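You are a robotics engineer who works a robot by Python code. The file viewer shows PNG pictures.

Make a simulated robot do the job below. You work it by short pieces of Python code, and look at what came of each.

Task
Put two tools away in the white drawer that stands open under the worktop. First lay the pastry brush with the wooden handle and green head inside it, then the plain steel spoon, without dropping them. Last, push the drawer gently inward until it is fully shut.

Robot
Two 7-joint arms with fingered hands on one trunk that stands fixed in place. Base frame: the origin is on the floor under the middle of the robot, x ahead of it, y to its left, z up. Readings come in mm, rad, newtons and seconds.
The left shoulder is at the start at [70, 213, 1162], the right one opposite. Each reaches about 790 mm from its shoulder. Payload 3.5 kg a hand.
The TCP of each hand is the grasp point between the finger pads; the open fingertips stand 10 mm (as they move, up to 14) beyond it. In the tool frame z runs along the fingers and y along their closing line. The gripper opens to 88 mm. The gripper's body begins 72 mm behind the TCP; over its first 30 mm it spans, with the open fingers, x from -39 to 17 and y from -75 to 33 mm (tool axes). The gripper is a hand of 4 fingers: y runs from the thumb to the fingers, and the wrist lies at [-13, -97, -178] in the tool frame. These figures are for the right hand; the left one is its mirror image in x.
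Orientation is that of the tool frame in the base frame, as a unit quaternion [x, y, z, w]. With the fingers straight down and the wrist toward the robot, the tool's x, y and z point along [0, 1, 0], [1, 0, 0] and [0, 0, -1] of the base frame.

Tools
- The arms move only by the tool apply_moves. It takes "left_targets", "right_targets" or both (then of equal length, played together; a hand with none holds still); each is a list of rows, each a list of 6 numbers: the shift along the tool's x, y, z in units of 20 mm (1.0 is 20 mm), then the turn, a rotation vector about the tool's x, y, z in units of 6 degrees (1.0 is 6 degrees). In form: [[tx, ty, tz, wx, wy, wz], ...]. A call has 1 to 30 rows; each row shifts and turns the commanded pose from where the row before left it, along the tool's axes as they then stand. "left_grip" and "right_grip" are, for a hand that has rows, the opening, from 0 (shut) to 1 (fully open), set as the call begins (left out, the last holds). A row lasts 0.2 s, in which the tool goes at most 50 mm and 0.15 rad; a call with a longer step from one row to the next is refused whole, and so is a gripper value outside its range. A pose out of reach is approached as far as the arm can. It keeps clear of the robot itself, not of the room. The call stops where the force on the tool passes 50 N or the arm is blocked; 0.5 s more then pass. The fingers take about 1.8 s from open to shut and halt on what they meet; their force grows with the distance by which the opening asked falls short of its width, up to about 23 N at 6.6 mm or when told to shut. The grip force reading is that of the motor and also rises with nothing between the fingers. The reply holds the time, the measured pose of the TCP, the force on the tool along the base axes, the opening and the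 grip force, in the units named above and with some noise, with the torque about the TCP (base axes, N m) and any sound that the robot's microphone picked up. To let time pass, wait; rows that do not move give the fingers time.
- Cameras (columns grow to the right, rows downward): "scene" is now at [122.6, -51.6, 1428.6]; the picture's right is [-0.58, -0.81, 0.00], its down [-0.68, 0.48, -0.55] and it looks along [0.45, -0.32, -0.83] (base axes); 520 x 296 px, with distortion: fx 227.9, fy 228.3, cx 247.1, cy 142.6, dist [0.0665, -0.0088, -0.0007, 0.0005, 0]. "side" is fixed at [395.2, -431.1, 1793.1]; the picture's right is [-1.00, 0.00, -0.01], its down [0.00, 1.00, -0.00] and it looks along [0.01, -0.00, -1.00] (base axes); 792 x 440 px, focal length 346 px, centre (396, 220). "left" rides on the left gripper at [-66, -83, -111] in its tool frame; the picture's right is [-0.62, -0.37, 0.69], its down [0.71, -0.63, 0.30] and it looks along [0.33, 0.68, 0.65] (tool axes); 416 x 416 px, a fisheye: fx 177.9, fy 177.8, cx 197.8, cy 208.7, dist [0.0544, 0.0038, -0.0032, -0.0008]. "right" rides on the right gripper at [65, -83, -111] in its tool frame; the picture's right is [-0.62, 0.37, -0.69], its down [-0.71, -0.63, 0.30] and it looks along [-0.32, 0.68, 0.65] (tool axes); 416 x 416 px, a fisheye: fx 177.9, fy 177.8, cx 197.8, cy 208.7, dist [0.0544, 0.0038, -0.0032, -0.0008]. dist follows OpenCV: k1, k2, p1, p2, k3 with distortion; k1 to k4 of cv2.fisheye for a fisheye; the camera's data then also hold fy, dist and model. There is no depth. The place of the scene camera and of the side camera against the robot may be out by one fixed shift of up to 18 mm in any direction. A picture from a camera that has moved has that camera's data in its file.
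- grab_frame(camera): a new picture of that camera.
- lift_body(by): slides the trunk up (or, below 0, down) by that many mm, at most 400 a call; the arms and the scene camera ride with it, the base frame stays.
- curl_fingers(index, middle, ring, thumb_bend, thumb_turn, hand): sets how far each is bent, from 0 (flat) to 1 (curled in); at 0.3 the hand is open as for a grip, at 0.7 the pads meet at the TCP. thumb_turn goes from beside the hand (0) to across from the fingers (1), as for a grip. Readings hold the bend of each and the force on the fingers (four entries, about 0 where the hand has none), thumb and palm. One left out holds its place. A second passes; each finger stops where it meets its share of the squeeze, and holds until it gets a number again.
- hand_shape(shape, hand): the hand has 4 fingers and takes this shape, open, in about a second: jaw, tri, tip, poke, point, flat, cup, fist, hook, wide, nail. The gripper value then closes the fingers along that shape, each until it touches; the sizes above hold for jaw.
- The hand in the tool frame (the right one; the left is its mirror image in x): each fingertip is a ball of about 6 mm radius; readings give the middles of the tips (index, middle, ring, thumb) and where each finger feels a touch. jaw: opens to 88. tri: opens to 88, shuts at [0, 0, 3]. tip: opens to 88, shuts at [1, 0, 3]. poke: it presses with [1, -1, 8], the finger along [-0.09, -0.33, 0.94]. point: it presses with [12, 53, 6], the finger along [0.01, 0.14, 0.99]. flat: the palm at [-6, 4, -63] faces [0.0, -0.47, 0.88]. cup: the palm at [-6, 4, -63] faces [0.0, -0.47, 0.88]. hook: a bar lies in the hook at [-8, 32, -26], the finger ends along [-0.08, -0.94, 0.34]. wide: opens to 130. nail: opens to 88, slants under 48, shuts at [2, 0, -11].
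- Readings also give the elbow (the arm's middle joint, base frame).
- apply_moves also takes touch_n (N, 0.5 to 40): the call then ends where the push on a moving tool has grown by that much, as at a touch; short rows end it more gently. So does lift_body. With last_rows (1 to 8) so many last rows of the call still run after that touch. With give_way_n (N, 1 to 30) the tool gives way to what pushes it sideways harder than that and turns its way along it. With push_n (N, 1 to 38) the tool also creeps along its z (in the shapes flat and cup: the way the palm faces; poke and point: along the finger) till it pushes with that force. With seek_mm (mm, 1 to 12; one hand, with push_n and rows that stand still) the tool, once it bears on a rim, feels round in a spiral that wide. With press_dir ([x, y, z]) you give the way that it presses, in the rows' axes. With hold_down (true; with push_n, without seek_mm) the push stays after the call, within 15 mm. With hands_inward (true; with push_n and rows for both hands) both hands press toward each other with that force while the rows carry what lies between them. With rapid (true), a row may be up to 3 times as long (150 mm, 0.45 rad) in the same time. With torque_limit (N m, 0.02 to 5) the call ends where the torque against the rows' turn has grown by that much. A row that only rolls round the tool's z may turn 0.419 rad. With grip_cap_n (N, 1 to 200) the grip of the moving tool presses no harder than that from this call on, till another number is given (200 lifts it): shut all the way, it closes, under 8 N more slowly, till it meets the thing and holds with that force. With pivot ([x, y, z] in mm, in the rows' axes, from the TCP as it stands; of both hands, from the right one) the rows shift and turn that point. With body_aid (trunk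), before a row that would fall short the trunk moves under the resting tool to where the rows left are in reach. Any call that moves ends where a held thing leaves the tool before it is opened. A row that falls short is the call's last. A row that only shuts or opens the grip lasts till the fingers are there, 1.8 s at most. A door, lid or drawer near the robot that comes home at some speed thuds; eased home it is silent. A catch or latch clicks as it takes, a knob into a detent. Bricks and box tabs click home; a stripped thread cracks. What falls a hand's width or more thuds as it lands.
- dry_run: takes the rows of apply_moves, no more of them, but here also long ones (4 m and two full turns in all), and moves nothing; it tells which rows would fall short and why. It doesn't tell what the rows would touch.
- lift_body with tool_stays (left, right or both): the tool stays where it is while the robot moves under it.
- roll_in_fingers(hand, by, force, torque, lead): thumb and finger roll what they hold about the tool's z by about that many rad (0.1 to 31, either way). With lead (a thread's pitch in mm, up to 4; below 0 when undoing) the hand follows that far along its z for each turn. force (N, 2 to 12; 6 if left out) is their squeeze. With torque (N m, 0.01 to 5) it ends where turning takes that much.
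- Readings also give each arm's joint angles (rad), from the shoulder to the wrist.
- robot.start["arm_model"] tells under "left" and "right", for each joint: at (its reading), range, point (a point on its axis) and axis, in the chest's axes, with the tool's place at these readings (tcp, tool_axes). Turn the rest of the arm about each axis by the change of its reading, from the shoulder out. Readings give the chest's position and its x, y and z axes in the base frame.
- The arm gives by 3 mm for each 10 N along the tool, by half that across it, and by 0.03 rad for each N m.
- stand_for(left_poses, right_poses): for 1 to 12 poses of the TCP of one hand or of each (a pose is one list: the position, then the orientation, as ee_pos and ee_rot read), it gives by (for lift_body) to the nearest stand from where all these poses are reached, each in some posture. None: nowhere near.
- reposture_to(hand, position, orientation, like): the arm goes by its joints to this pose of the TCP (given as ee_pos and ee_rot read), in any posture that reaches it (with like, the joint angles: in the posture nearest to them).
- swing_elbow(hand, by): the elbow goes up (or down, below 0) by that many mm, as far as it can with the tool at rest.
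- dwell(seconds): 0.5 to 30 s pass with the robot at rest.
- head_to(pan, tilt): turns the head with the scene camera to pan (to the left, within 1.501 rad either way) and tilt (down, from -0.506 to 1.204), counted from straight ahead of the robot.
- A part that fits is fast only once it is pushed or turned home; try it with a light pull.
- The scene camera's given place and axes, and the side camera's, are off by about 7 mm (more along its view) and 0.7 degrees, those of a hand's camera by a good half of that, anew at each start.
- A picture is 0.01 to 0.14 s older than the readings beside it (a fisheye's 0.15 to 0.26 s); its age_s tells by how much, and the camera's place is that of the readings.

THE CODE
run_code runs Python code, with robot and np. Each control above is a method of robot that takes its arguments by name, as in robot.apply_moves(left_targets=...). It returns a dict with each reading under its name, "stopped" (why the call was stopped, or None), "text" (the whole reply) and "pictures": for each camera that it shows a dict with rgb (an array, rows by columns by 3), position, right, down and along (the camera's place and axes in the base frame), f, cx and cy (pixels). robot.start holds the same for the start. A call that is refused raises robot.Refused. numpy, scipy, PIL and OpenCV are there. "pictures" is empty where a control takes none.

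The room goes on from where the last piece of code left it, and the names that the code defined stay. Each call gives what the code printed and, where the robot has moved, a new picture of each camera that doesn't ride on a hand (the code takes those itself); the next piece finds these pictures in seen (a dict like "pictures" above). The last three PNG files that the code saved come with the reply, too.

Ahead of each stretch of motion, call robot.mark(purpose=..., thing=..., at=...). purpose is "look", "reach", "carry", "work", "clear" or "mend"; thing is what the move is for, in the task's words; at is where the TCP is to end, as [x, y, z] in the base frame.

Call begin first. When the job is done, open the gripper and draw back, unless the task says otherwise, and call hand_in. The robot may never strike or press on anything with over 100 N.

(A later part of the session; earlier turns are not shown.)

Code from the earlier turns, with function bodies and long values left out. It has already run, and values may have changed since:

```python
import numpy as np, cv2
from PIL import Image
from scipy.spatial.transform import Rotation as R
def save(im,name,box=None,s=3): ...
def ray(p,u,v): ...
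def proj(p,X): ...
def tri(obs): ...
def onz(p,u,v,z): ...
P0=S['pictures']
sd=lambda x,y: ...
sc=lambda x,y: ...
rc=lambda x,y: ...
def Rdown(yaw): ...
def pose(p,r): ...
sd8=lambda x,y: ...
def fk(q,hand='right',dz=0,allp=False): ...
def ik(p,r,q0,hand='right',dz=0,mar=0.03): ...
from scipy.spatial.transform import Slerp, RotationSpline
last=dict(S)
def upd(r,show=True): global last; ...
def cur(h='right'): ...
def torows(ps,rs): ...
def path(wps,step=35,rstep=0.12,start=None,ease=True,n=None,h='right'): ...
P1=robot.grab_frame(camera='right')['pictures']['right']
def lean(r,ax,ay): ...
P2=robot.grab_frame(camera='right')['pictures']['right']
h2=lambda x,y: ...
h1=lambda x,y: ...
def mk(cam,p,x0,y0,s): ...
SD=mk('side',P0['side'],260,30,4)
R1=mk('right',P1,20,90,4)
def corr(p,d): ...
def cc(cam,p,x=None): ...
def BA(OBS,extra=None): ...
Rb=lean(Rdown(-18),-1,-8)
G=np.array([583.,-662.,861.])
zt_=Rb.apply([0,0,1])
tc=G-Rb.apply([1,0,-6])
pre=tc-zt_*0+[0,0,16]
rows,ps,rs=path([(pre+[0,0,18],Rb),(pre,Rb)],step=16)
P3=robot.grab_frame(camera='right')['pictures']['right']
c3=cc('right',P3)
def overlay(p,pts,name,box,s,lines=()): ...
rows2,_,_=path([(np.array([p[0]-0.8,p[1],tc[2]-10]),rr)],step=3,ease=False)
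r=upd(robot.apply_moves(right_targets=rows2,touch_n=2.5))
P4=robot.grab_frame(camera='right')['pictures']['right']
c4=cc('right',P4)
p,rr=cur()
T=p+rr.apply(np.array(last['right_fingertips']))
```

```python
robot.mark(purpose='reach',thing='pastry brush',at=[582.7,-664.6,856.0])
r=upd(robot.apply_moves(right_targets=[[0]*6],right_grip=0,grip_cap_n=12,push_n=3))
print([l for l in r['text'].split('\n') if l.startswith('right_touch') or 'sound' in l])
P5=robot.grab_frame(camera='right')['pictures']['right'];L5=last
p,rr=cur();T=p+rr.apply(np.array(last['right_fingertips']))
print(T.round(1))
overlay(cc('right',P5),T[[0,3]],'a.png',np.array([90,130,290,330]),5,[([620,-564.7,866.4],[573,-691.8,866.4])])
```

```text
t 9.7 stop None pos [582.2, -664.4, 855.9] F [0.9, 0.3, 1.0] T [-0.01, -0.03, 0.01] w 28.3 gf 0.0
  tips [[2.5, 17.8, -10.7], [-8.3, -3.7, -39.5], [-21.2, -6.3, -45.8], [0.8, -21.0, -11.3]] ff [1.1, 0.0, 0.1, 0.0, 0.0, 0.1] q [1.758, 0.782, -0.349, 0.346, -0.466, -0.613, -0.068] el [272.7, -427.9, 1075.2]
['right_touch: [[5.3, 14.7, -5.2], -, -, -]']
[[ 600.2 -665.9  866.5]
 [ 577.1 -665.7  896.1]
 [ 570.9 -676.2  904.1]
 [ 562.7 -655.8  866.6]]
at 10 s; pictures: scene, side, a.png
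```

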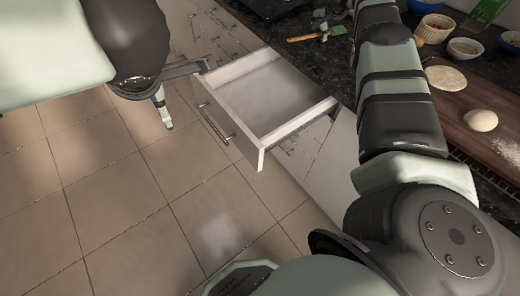

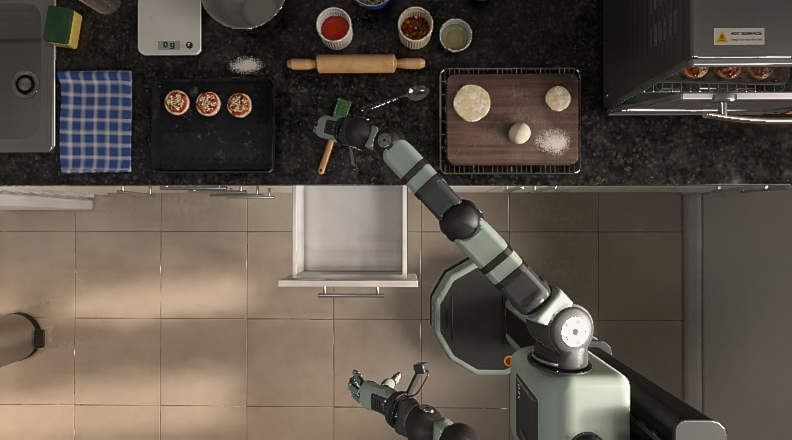

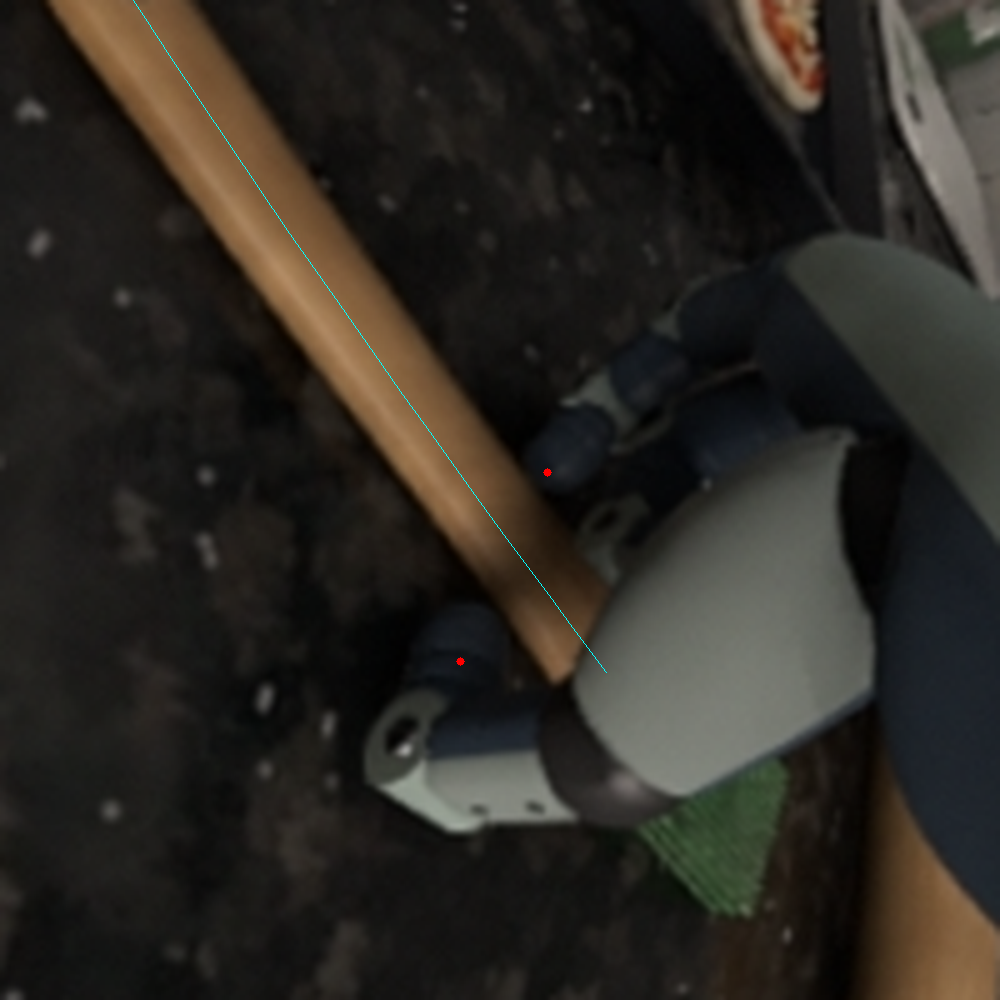

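```python
def touch(r): print([l for l in r['text'].split('\n') if l.startswith('right_touch') or 'sound' in l or 'heard' in l])
r=upd(robot.apply_moves(right_targets=[[0]*6]*2,push_n=3));touch(r)
P5=robot.grab_frame(camera='right')['pictures']['right'];L5=last
p,rr=cur();T=p+rr.apply(np.array(last['right_fingertips']))
print(T.round(1))
overlay(cc('right',P5),T[[0,3]],'a.png',np.array([50,90,290,330]),4,[([620,-564.7,866.4],[573,-691.8,866.4])])
```

```text
t 10.7 stop None pos [583.7, -663.6, 854.7] F [0.6, 0.4, 0.6] T [-0.01, 0.0, -0.01] w 16.3 gf 11.6
  tips [[2.1, 11.7, -12.4], [-7.3, -3.1, -42.8], [-20.9, -6.0, -49.0], [2.2, -15.8, -12.1]] ff [9.2, 0.1, 0.1, 0.0, 8.7, 0.0] q [1.745, 0.787, -0.323, 0.33, -0.454, -0.625, -0.082] el [272.8, -427.2, 1073.9]
['right_touch: [[2.8, 7.4, -9.9], -, -, [2.1, -11.5, -12.5]]']
[[ 595.8 -663.4  866.9]
 [ 579.6 -663.6  898. ]
 [ 572.9 -674.7  906. ]
 [ 569.6 -655.1  866.1]]
at 11 s; pictures: scene, side, a.png
```

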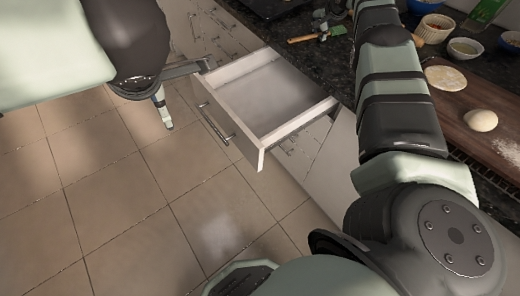

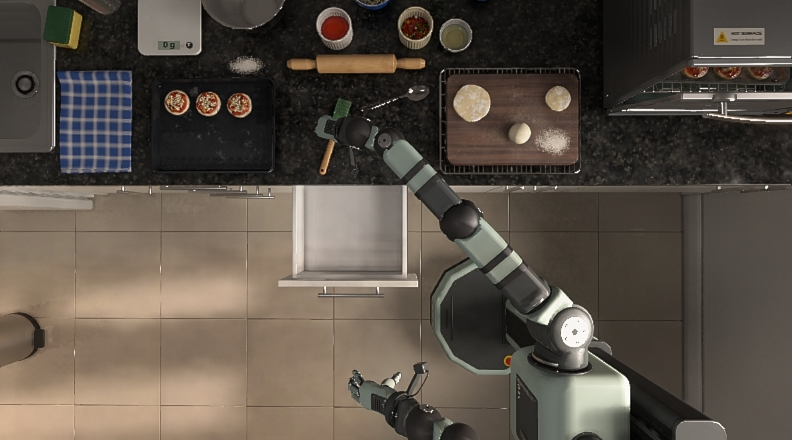

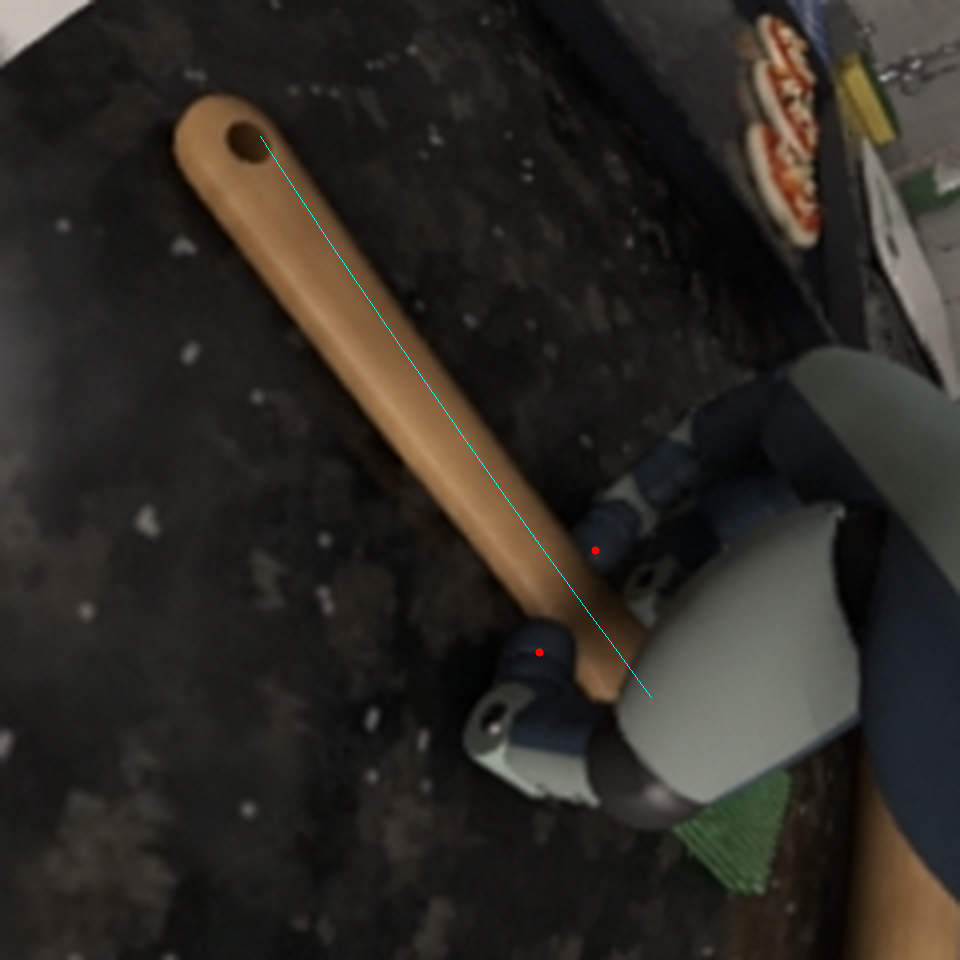

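```python
robot.mark(purpose='carry',thing='pastry brush',at=[615,-408,720])
p,rr=cur();Rb_hold=rr;pb_hold=p.copy()
ps=[p+[0,0,z] for z in (0,5,13,22,32,40)]
r=upd(robot.apply_moves(right_targets=torows(ps,[rr]*len(ps))));touch(r)
P6=robot.grab_frame(camera='right')['pictures']['right'];L6=last
p,rr=cur();T=p+rr.apply(np.array(last['right_fingertips']))
d=p-pb_hold
overlay(cc('right',P6),T[[0,3]],'a.png',np.array([50,90,290,330]),4,[(np.array([620,-564.7,866.4])+d,np.array([573,-691.8,866.4])+d)])
```

```text
t 12.3 stop None pos [582.7, -663.8, 893.9] F [-0.3, 0.6, -0.6] T [-0.01, 0.01, 0.01] w 13.9 gf 5.2
  tips [[2.1, 12.1, -10.2], [-8.5, -2.0, -48.8], [-20.7, -4.9, -53.7], [1.6, -15.2, -11.1]] ff [5.6, 0.1, 0.0, 0.0, 5.3, 0.0] q [1.847, 0.777, -0.391, 0.342, -0.482, -0.684, -0.059] el [271.1, -428.1, 1088.5]
['right_touch: [[2.1, 8.2, -9.4], -, -, [1.9, -10.5, -11.3]]']
at 12 s; pictures: scene, side, a.png
```

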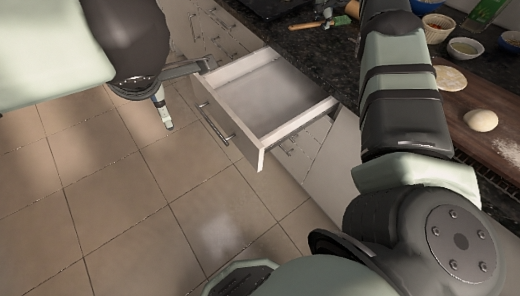

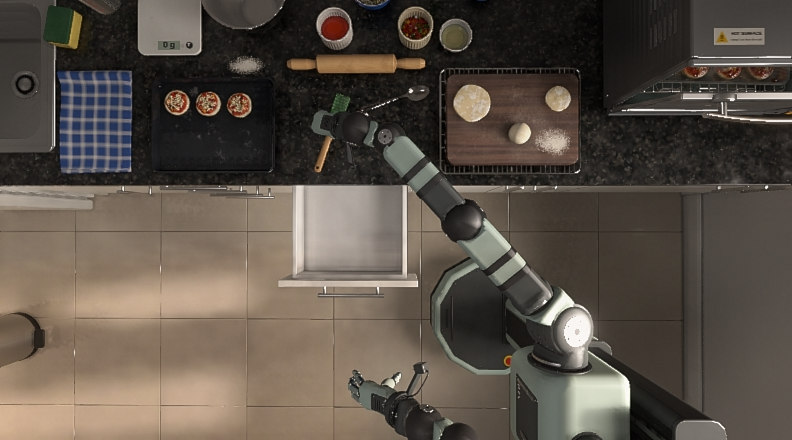

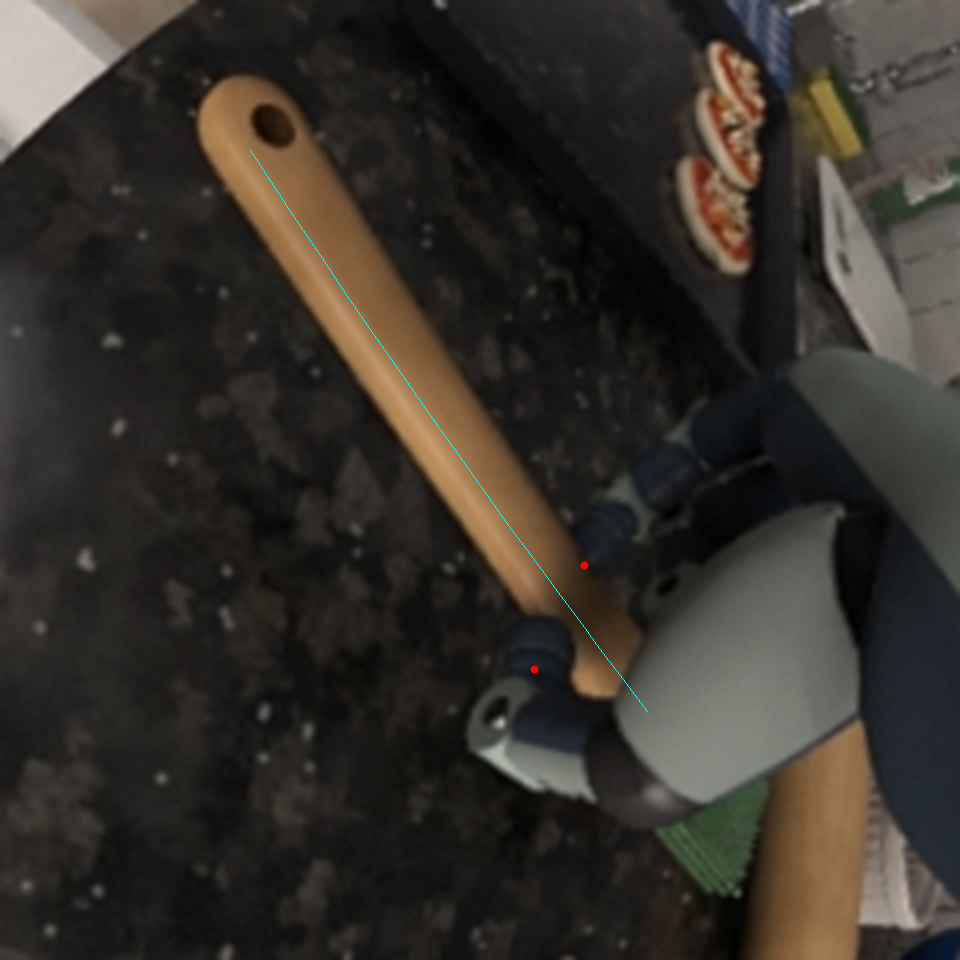

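```python
P6b=robot.grab_frame(camera='right')['pictures']['right']
S6=dict(seen)
c6=cc('right',P6b)
overlay(c6,T[[0,3]],'a.png',np.array([50,90,290,330]),4)
save(S6['side']['rgb'],'b.png',(305,70,440,185),8)
save(S6['scene']['rgb'],'c.png',(260,0,400,70),8)
for tgt in ([615,-405,716],[630,-405,716]):
    Rp=R.from_euler('z',16,degrees=True)*Rb_hold
    rows,ps,rs=path([([600,-520,905],Rp),([tgt[0],-410,880],Rp),([tgt[0],-405,800],Rp),(tgt,Rp)],step=30)
    print(len(rows),robot.dry_run(right_targets=rows)['text'])
```

```text
17 every row is in reach
right fingertips at the last pose, as now bent (base frame): [[626.0, -401.0, 726.0], [611.0, -405.0, 766.0], [608.0, -417.0, 773.0], [599.0, -400.0, 727.0]]
17 every row is in reach
right fingertips at the last pose, as now bent (base frame): [[641.0, -401.0, 726.0], [626.0, -405.0, 766.0], [623.0, -417.0, 773.0], [614.0, -400.0, 727.0]]
at 12 s; pictures: scene, side, a.png, b.png, c.png
```

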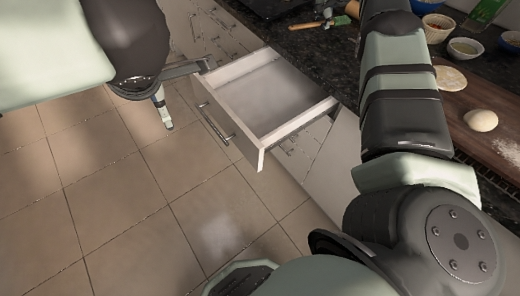

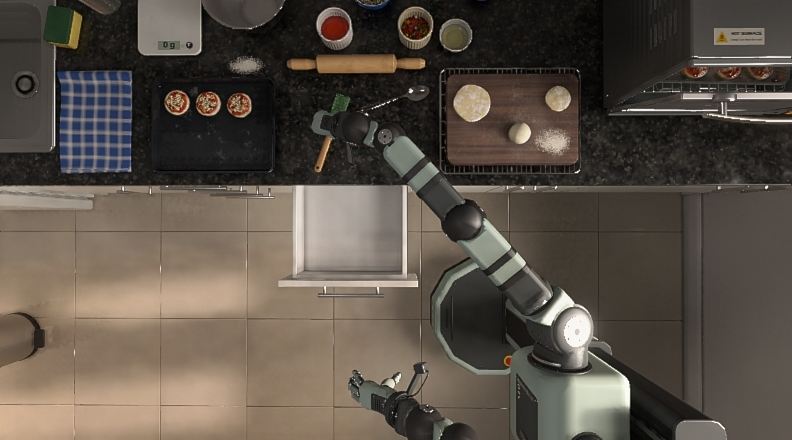

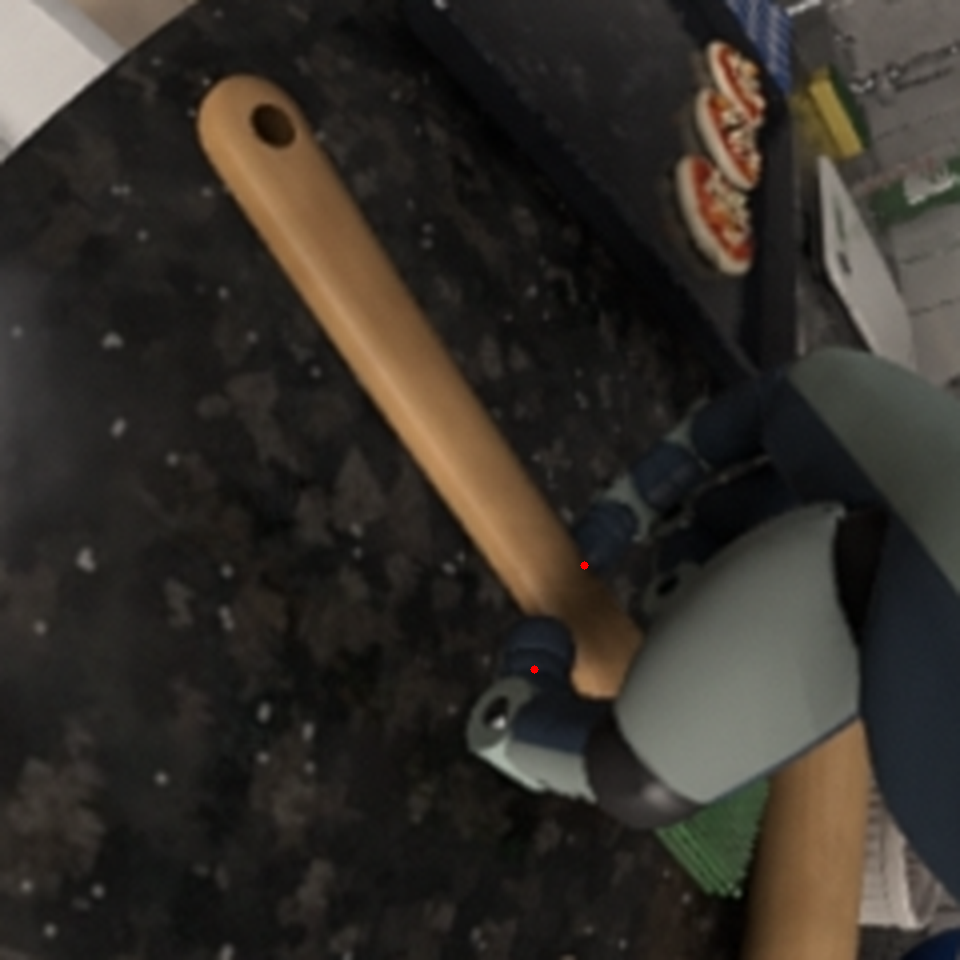

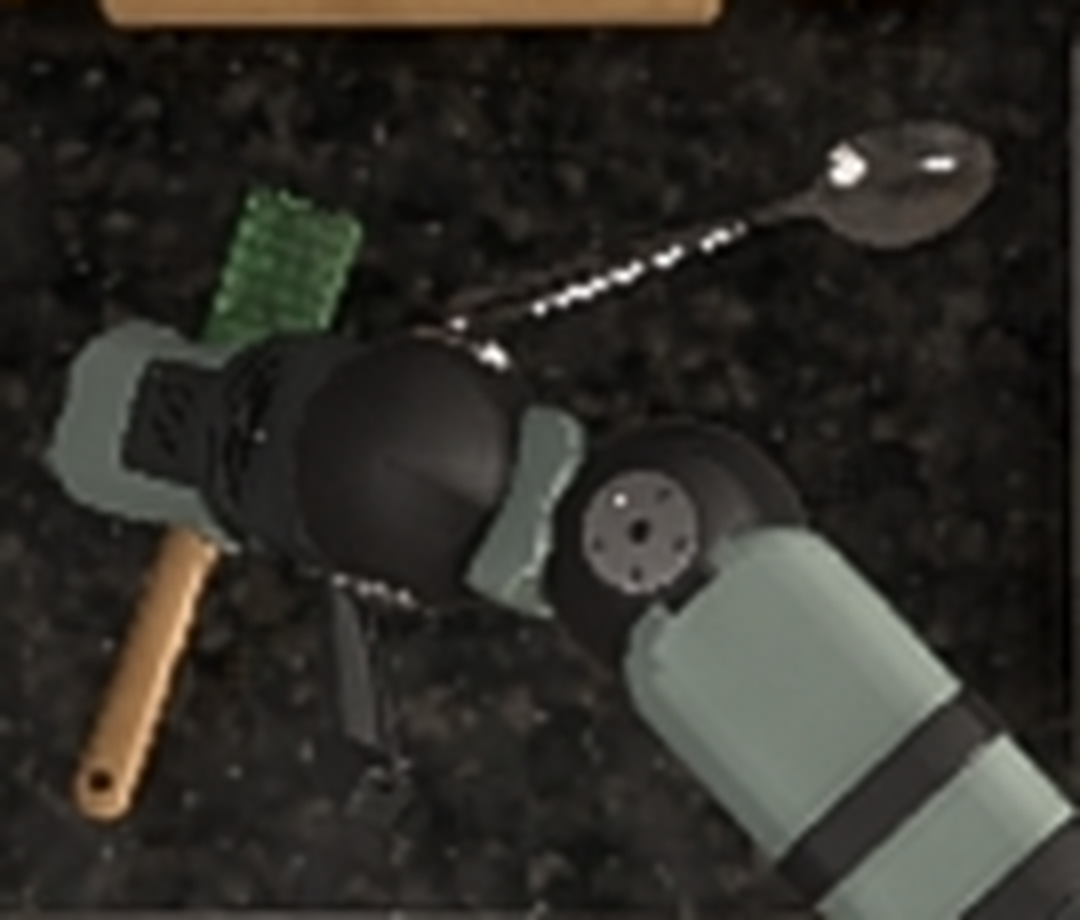

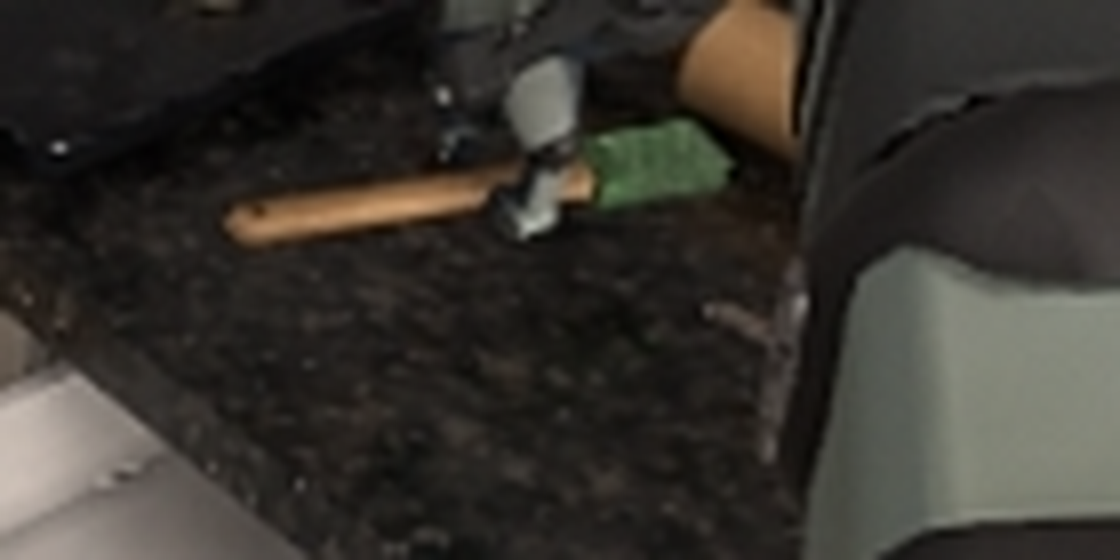

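```python
Rp=R.from_euler('z',16,degrees=True)*Rb_hold
robot.mark(purpose='carry',thing='pastry brush',at=[615,-413,720])
rows,ps,rs=path([([597,-540,912],Slerp([0,1],R.concatenate([Rb_hold,Rp]))(0.6)),([613,-425,900],Rp),([615,-413,860],Rp),([615,-413,742],Rp)],step=28)
for a,b in zip(ps,rs): print(a.round(), (a+b.apply(Rb_hold.inv().apply([-31,-91,0]))).round())
print(robot.dry_run(right_targets=rows)['text'])
r=upd(robot.apply_moves(right_targets=rows));touch(r)
P7=robot.grab_frame(camera='right')['pictures']['right'];L7=last
save(P7['rgb'],'a.png',None,2.4)
```

```text
[ 583. -664.  894.] [ 552. -755.  894.]
[ 584. -655.  896.] [ 554. -746.  896.]
[ 586. -636.  901.] [ 559. -728.  901.]
[ 589. -610.  906.] [ 565. -703.  906.]
[ 592. -583.  910.] [ 571. -677.  910.]
[ 595. -557.  912.] [ 578. -652.  912.]
[ 598. -531.  912.] [ 584. -626.  912.]
[ 602. -504.  911.] [ 590. -600.  911.]
[ 605. -478.  909.] [ 596. -574.  909.]
[ 609. -452.  907.] [ 603. -548.  907.]
[ 613. -426.  901.] [ 608. -522.  901.]
[ 615. -415.  877.] [ 610. -511.  877.]
[ 615. -413.  851.] [ 610. -509.  851.]
[ 615. -413.  824.] [ 610. -509.  824.]
[ 615. -413.  798.] [ 610. -509.  798.]
[ 615. -413.  771.] [ 610. -509.  771.]
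[ 615. -413.  751.] [ 610. -509.  751.]
[ 615. -413.  742.] [ 610. -509.  742.]
every row is in reach
right fingertips at the last pose, as now bent (base frame): [[626.0, -409.0, 752.0], [611.0, -412.0, 792.0], [607.0, -424.0, 799.0], [599.0, -408.0, 753.0]]
t 16.8 stop None pos [613.9, -410.9, 742.4] F [0.0, 0.4, 0.2] T [0.02, 0.01, 0.03] w 13.9 gf 5.5
  tips [[2.1, 12.1, -10.2], [-8.5, -2.0, -48.8], [-20.7, -4.9, -53.7], [1.6, -15.2, -11.1]] ff [5.1, 0.1, 0.0, 0.1, 5.0, 0.0] q [1.857, 0.087, -0.625, 1.311, -0.478, 0.161, 0.024] el [354.0, -256.1, 1123.9]
['right_touch: [[2.9, 8.4, -10.2], -, -, [2.4, -10.8, -10.8]]']
at 17 s; pictures: scene, side, a.png
```

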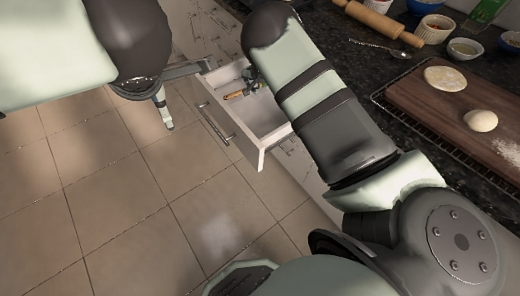

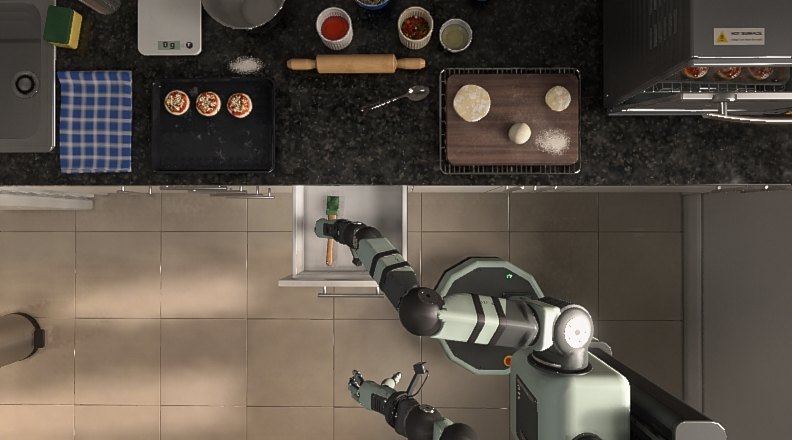

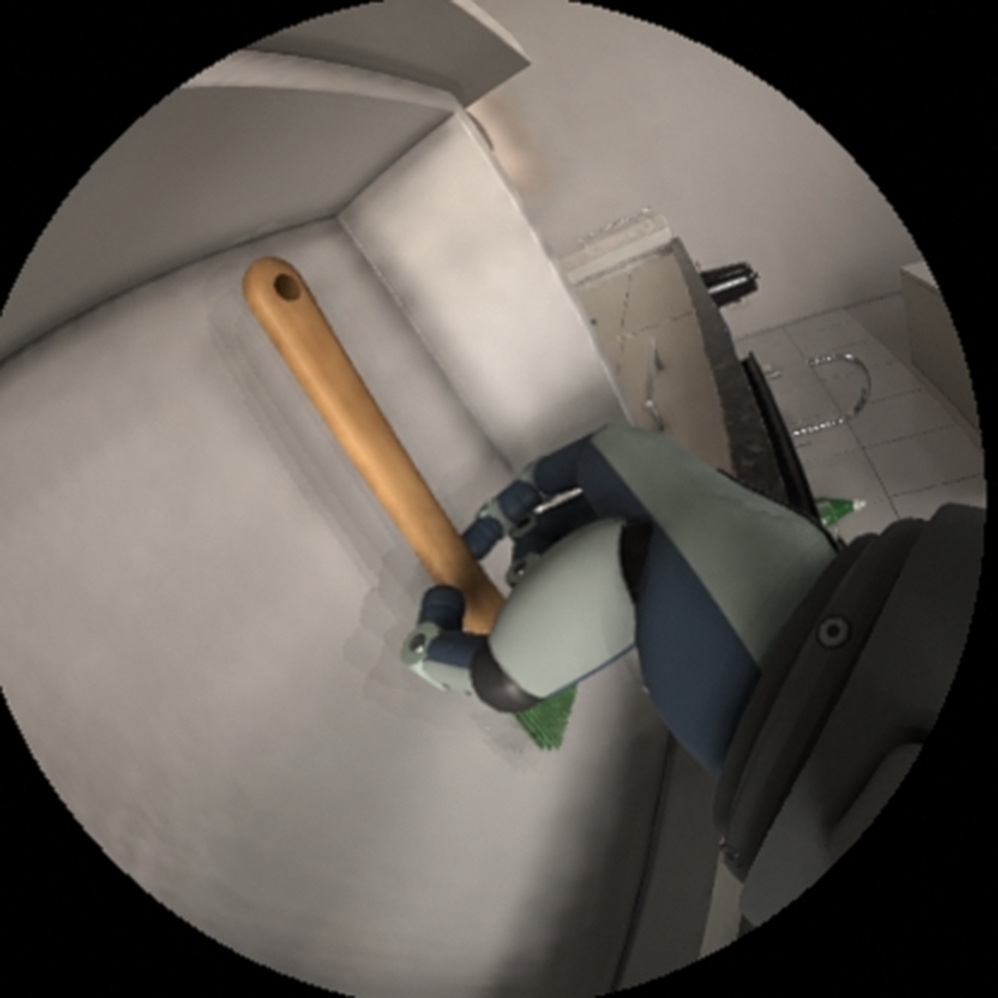

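```python
print(tri([(cc('right',P7),338/2.4-.5,216/2.4-.5),(cc('side',P0['side']),*SD(178,963)[2:]),(cc('right',P1),*R1(503,178)[2:])]))
p,rr=cur()
ps=[p+[0,0,-z] for z in (0,5,10,14,17,20,22,24,26,28,30,32)]
r=upd(robot.apply_moves(right_targets=torows(ps,[rr]*len(ps)),touch_n=2.0));touch(r)
P8=robot.grab_frame(camera='right')['pictures']['right'];L8=last
save(P8['rgb'],'a.png',None,2.4)
```

```text
(array([ 700.8, -276.7,  728.1]), [2.4, 1.1, 3.1])
t 18.7 stop stopped in row 7 (right hand): the force on the tool changed by as much as was asked; the commanded pose now lies on the row's line, as far along as the tool got pos [615.4, -411.2, 722.5] F [-0.5, 0.4, 0.5] T [0.02, 0.03, 0.02] w 14.2 gf 6.4
  tips [[2.5, 12.2, -10.7], [-8.5, -2.0, -48.8], [-22.1, -4.0, -55.0], [1.3, -15.0, -11.0]] ff [7.6, 0.1, 0.0, 0.0, 8.5, 0.0] q [1.808, 0.101, -0.604, 1.265, -0.457, 0.171, 0.033] el [359.7, -259.1, 1107.8]
['right_touch: [[0.5, 7.9, -8.8], -, -, [2.1, -11.2, -10.0]]']
at 19 s; pictures: scene, side, a.png
```

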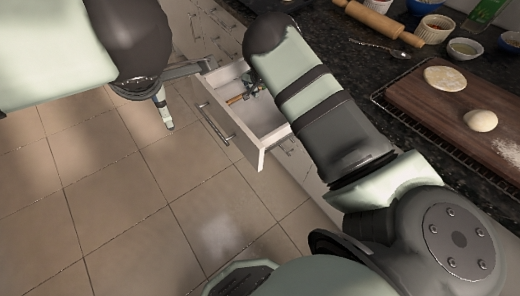

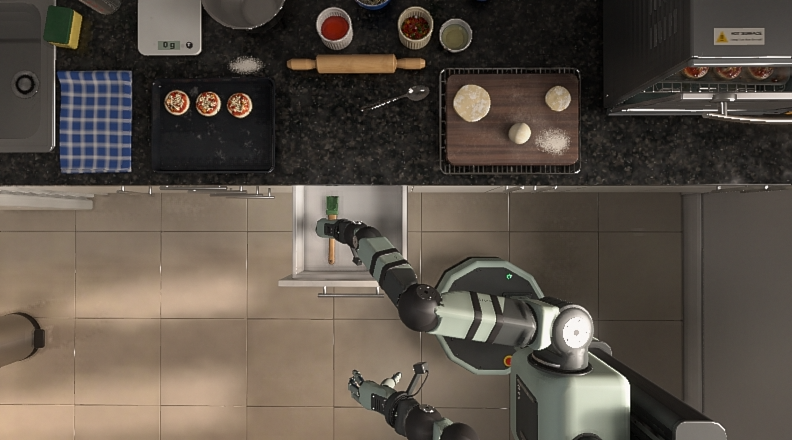

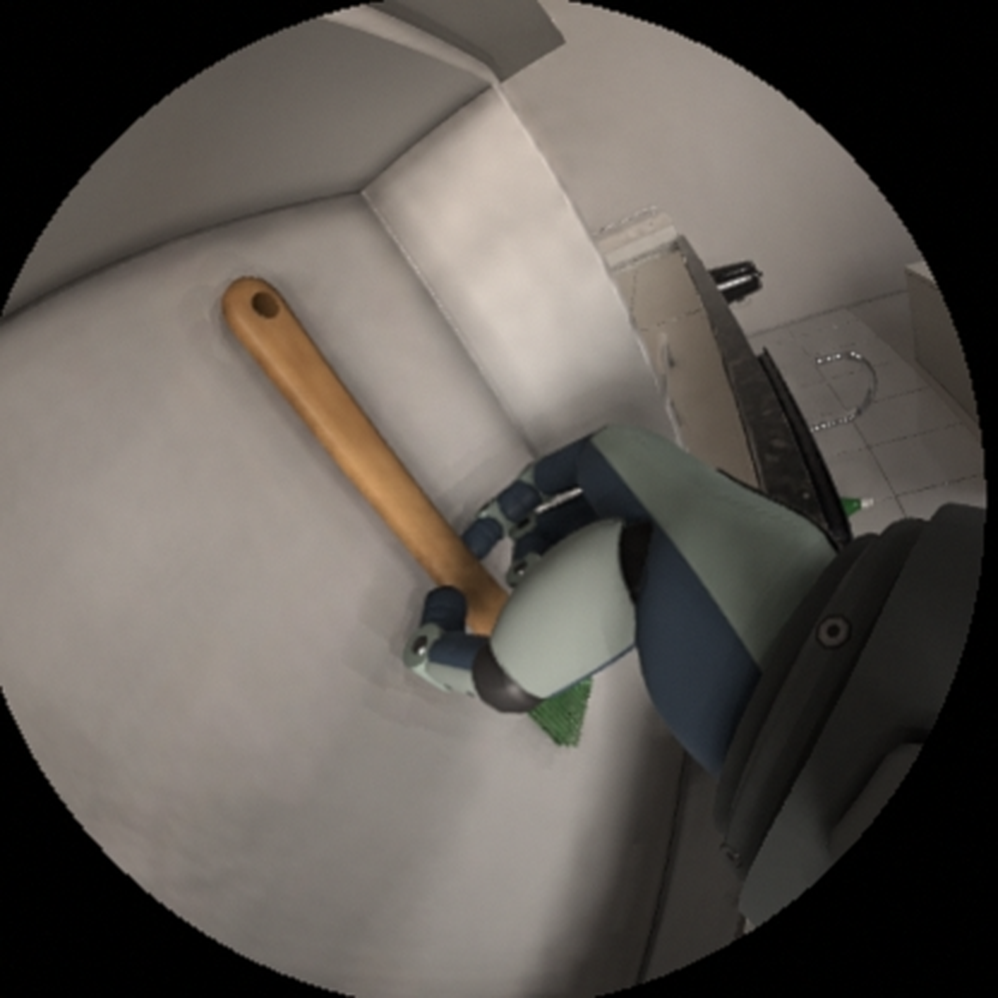

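```python
def enh(im,g=0.6): return (255*(im/255.)**g).astype(np.uint8)
ims=[robot.grab_frame(camera='side')['pictures']['side']['rgb'].astype(float) for _ in range(4)]
side_avg=np.mean(ims,0).astype(np.uint8)
save(enh(side_avg),'a.png',(352,78,436,118),13)
save(enh(P2['rgb']),'b.png',(150,300,230,416),9)
save(enh(seen['scene']['rgb']),'c.png',(340,28,420,68),13)
```

```text
at 19 s; pictures: a.png, b.png, c.png
```

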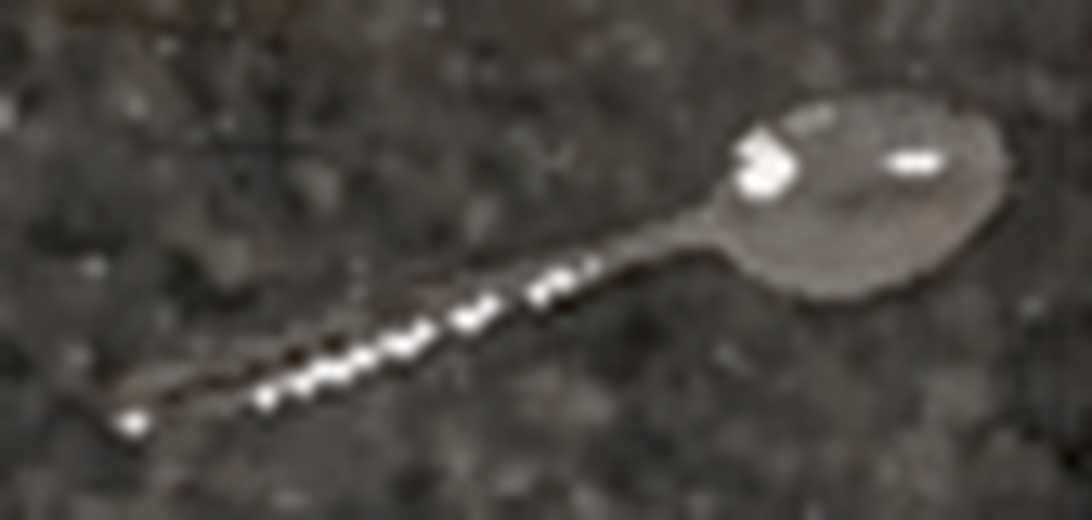

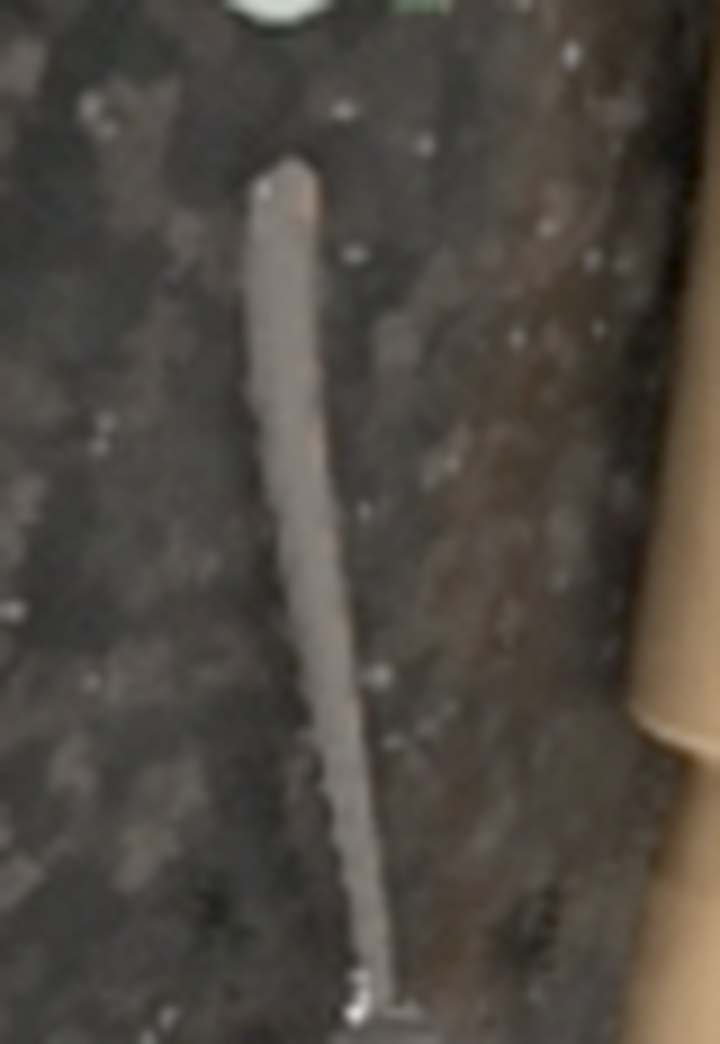

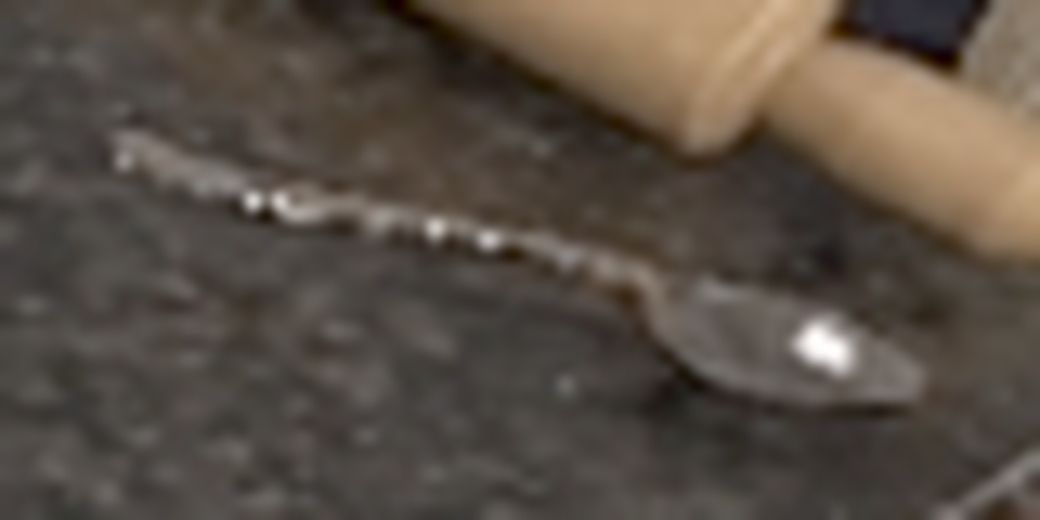

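```python
cs=cc('side',P0['side'])
s13=lambda x,y:(352+x/13-.5,78+y/13-.5)
sE=onz(cs,*s13(110,408),864);sN=onz(cs,*s13(690,228),874);sT=onz(cs,*s13(1007,150),872)
print(sE,sN,sT, onz(cs,*s13(860,195),870))
sdv=(sT-sE)[:2];sdv/=np.linalg.norm(sdv);nrm=np.array([-sdv[1],sdv[0],0])
print('angle',np.degrees(np.arctan2(-sdv[1],-sdv[0])),'off',(sN-sE)@nrm)
def onplane(p,u,v,P=sE,n=nrm):
    o,d=ray(p,u,v);X=o+d*((P-o)@n)/(d@n);return X
c2=cc('right',P2)
for x,y in [(290,160),(283,250),(288,400),(312,560),(335,700),(355,820),(372,930),(378,1000)]:
    X=onplane(c2,150+x/9-.5,300+y/9-.5);print('hand',round((X-sE)[:2]@sdv),X.round(1))
csn=cc('scene',seen['scene'])
for x,y in [(115,145),(210,183),(300,205),(435,222),(560,250),(640,275),(922,382)]:
    X=onplane(csn,340+x/13-.5,28+y/13-.5);print('scene',round((X-sE)[:2]@sdv),X.round(1))
Rs=Rdown(-90+np.degrees(np.arctan2(-sdv[1],-sdv[0])))
gs=sE[:2]+sdv*103
p,rr=cur()
sl=Slerp([0,1],R.concatenate([rr,Rs]))
rows,ps,rs=path([(p+[0,0,60],rr),([590,-435,880],sl(0.1)),([520,-570,935],sl(0.55)),([gs[0]+5,gs[1]+15,925],sl(0.97)),([gs[0],gs[1],895],Rs)],step=38)
print(gs,len(rows),robot.dry_run(right_targets=rows)['text'])
for a,b in zip(ps,rs): print(a.round(),(a+b.apply([65,-83,-111])).round())
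```

```text
[ 512.2 -729.9  864. ] [ 392.1 -763.   874. ] [ 327.1 -779.4  872. ] [ 357.2 -771.1  870. ]
angle 14.971868049540015 off 0.9491429506341618
hand 1 [ 510.9 -730.2  865. ]
hand 14 [ 498.5 -733.6  863.5]
hand 35 [ 477.9 -739.1  864.2]
hand 58 [ 456.  -744.9  868.2]
hand 79 [ 436.1 -750.3  872. ]
hand 97 [ 418.1 -755.1  875.2]
hand 116 [ 400.4 -759.8  877.8]
hand 129 [ 388.  -763.1  878.6]
scene 3 [ 509.5 -730.6  861.8]
scene 28 [ 484.7 -737.3  861.6]
scene 51 [ 463.1 -743.   864.5]
scene 81 [ 433.7 -750.9  872.1]
scene 110 [ 406.4 -758.2  876.2]
scene 128 [ 388.7 -762.9  877.2]
scene 191 [ 327.3 -779.3  876.6]
[ 412.69656276 -756.50950915] 18 every row is in reach
right fingertips at the last pose, as now bent (base frame): [[417.0, -769.0, 906.0], [404.0, -758.0, 944.0], [389.0, -760.0, 950.0], [409.0, -743.0, 906.0]]
[ 615. -411.  722.] [ 533. -328.  821.]
[ 615. -411.  735.] [ 533. -328.  834.]
[ 615. -411.  762.] [ 533. -328.  861.]
[ 614. -412.  798.] [ 533. -329.  897.]
[ 608. -418.  833.] [ 528. -332.  932.]
[ 597. -428.  866.] [ 522. -338.  965.]
[ 582. -446.  892.] [ 515. -352.  992.]
[ 568. -471.  909.] [ 512. -371. 1009.]
[ 556. -497.  920.] [ 510. -392. 1022.]
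[ 543. -524.  929.] [ 509. -416. 1031.]
[ 529. -553.  934.] [ 506. -442. 1037.]
[ 513. -583.  935.] [ 502. -472. 1040.]
[ 494. -614.  935.] [ 494. -503. 1040.]
[ 474. -644.  934.] [ 484. -535. 1041.]
[ 455. -675.  932.] [ 474. -568. 1040.]
[ 436. -705.  930.] [ 464. -602. 1039.]
[ 420. -737.  926.] [ 456. -637. 1036.]
[ 414. -752.  907.] [ 454. -655. 1018.]
[ 413. -757.  895.] [ 454. -660. 1006.]
at 19 s; pictures: scene, side
```

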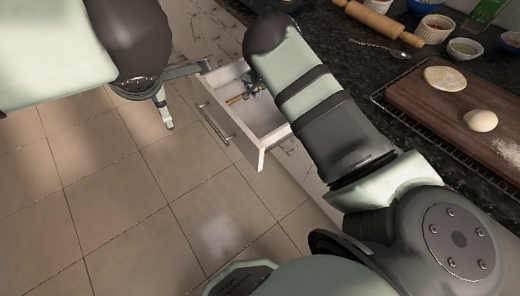

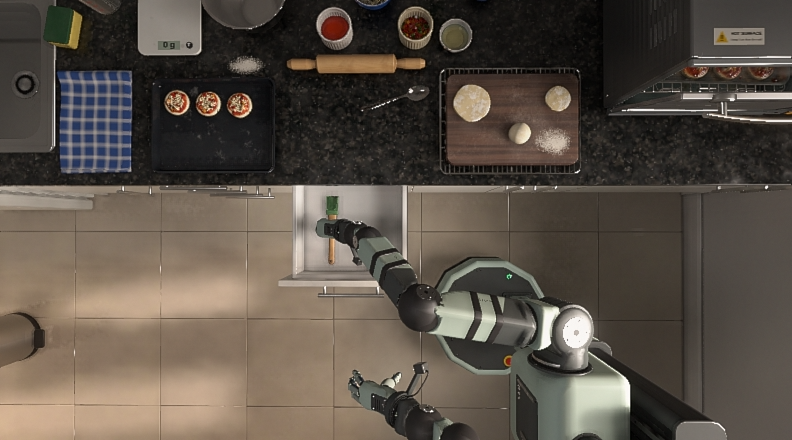

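```python
p,rr=cur()
robot.mark(purpose='clear',thing='pastry brush',at=[float(p[0]),float(p[1]),float(p[2]+55)])
ps=[p+[0,0,z] for z in (0,0,0,0,6,20,40,55)]
r=upd(robot.apply_moves(right_targets=torows(ps,[rr]*len(ps)),right_grip=0.38));touch(r)
P9=robot.grab_frame(camera='right')['pictures']['right']
save(P9['rgb'],'a.png',None,2)
if r['right_gripper_force']<1 and r['right_grip_width']>28:
    robot.mark(purpose='reach',thing='steel spoon',at=[float(gs[0]),float(gs[1]),873])
    r=upd(robot.hand_shape(shape='tri',hand='right'))
    save(robot.grab_frame(camera='right')['pictures']['right']['rgb'],'b.png',None,2)
```

```text
t 22.1 stop None pos [613.8, -412.3, 776.8] F [0.2, 0.0, -0.8] T [-0.01, 0.01, 0.01] w 33.1 gf 0.1
  tips [[1.2, 21.8, -11.0], [-8.2, -2.5, -40.0], [-21.1, -5.1, -47.0], [0.7, -23.3, -10.5]] ff [0.0, 0.0, 0.0, 0.0, 0.1, 0.1] q [1.948, 0.072, -0.646, 1.36, -0.504, 0.113, 0.007] el [350.2, -253.5, 1147.6]
[]
t 23.0 stop None pos [613.7, -412.3, 776.4] F [-0.3, 0.4, -0.9] T [0.0, 0.01, 0.0] w 79.1 gf 0.0
  tips [[6.7, 47.5, 3.2], [-8.0, 43.9, 4.3], [-21.1, -5.1, -47.0], [0.3, -48.5, 2.6]] ff [0.0, 0.0, 0.0, 0.0, 0.0, 0.0] q [1.948, 0.073, -0.646, 1.36, -0.504, 0.115, 0.007] el [350.2, -253.5, 1147.6]
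at 24 s; pictures: scene, side, a.png, b.png
```

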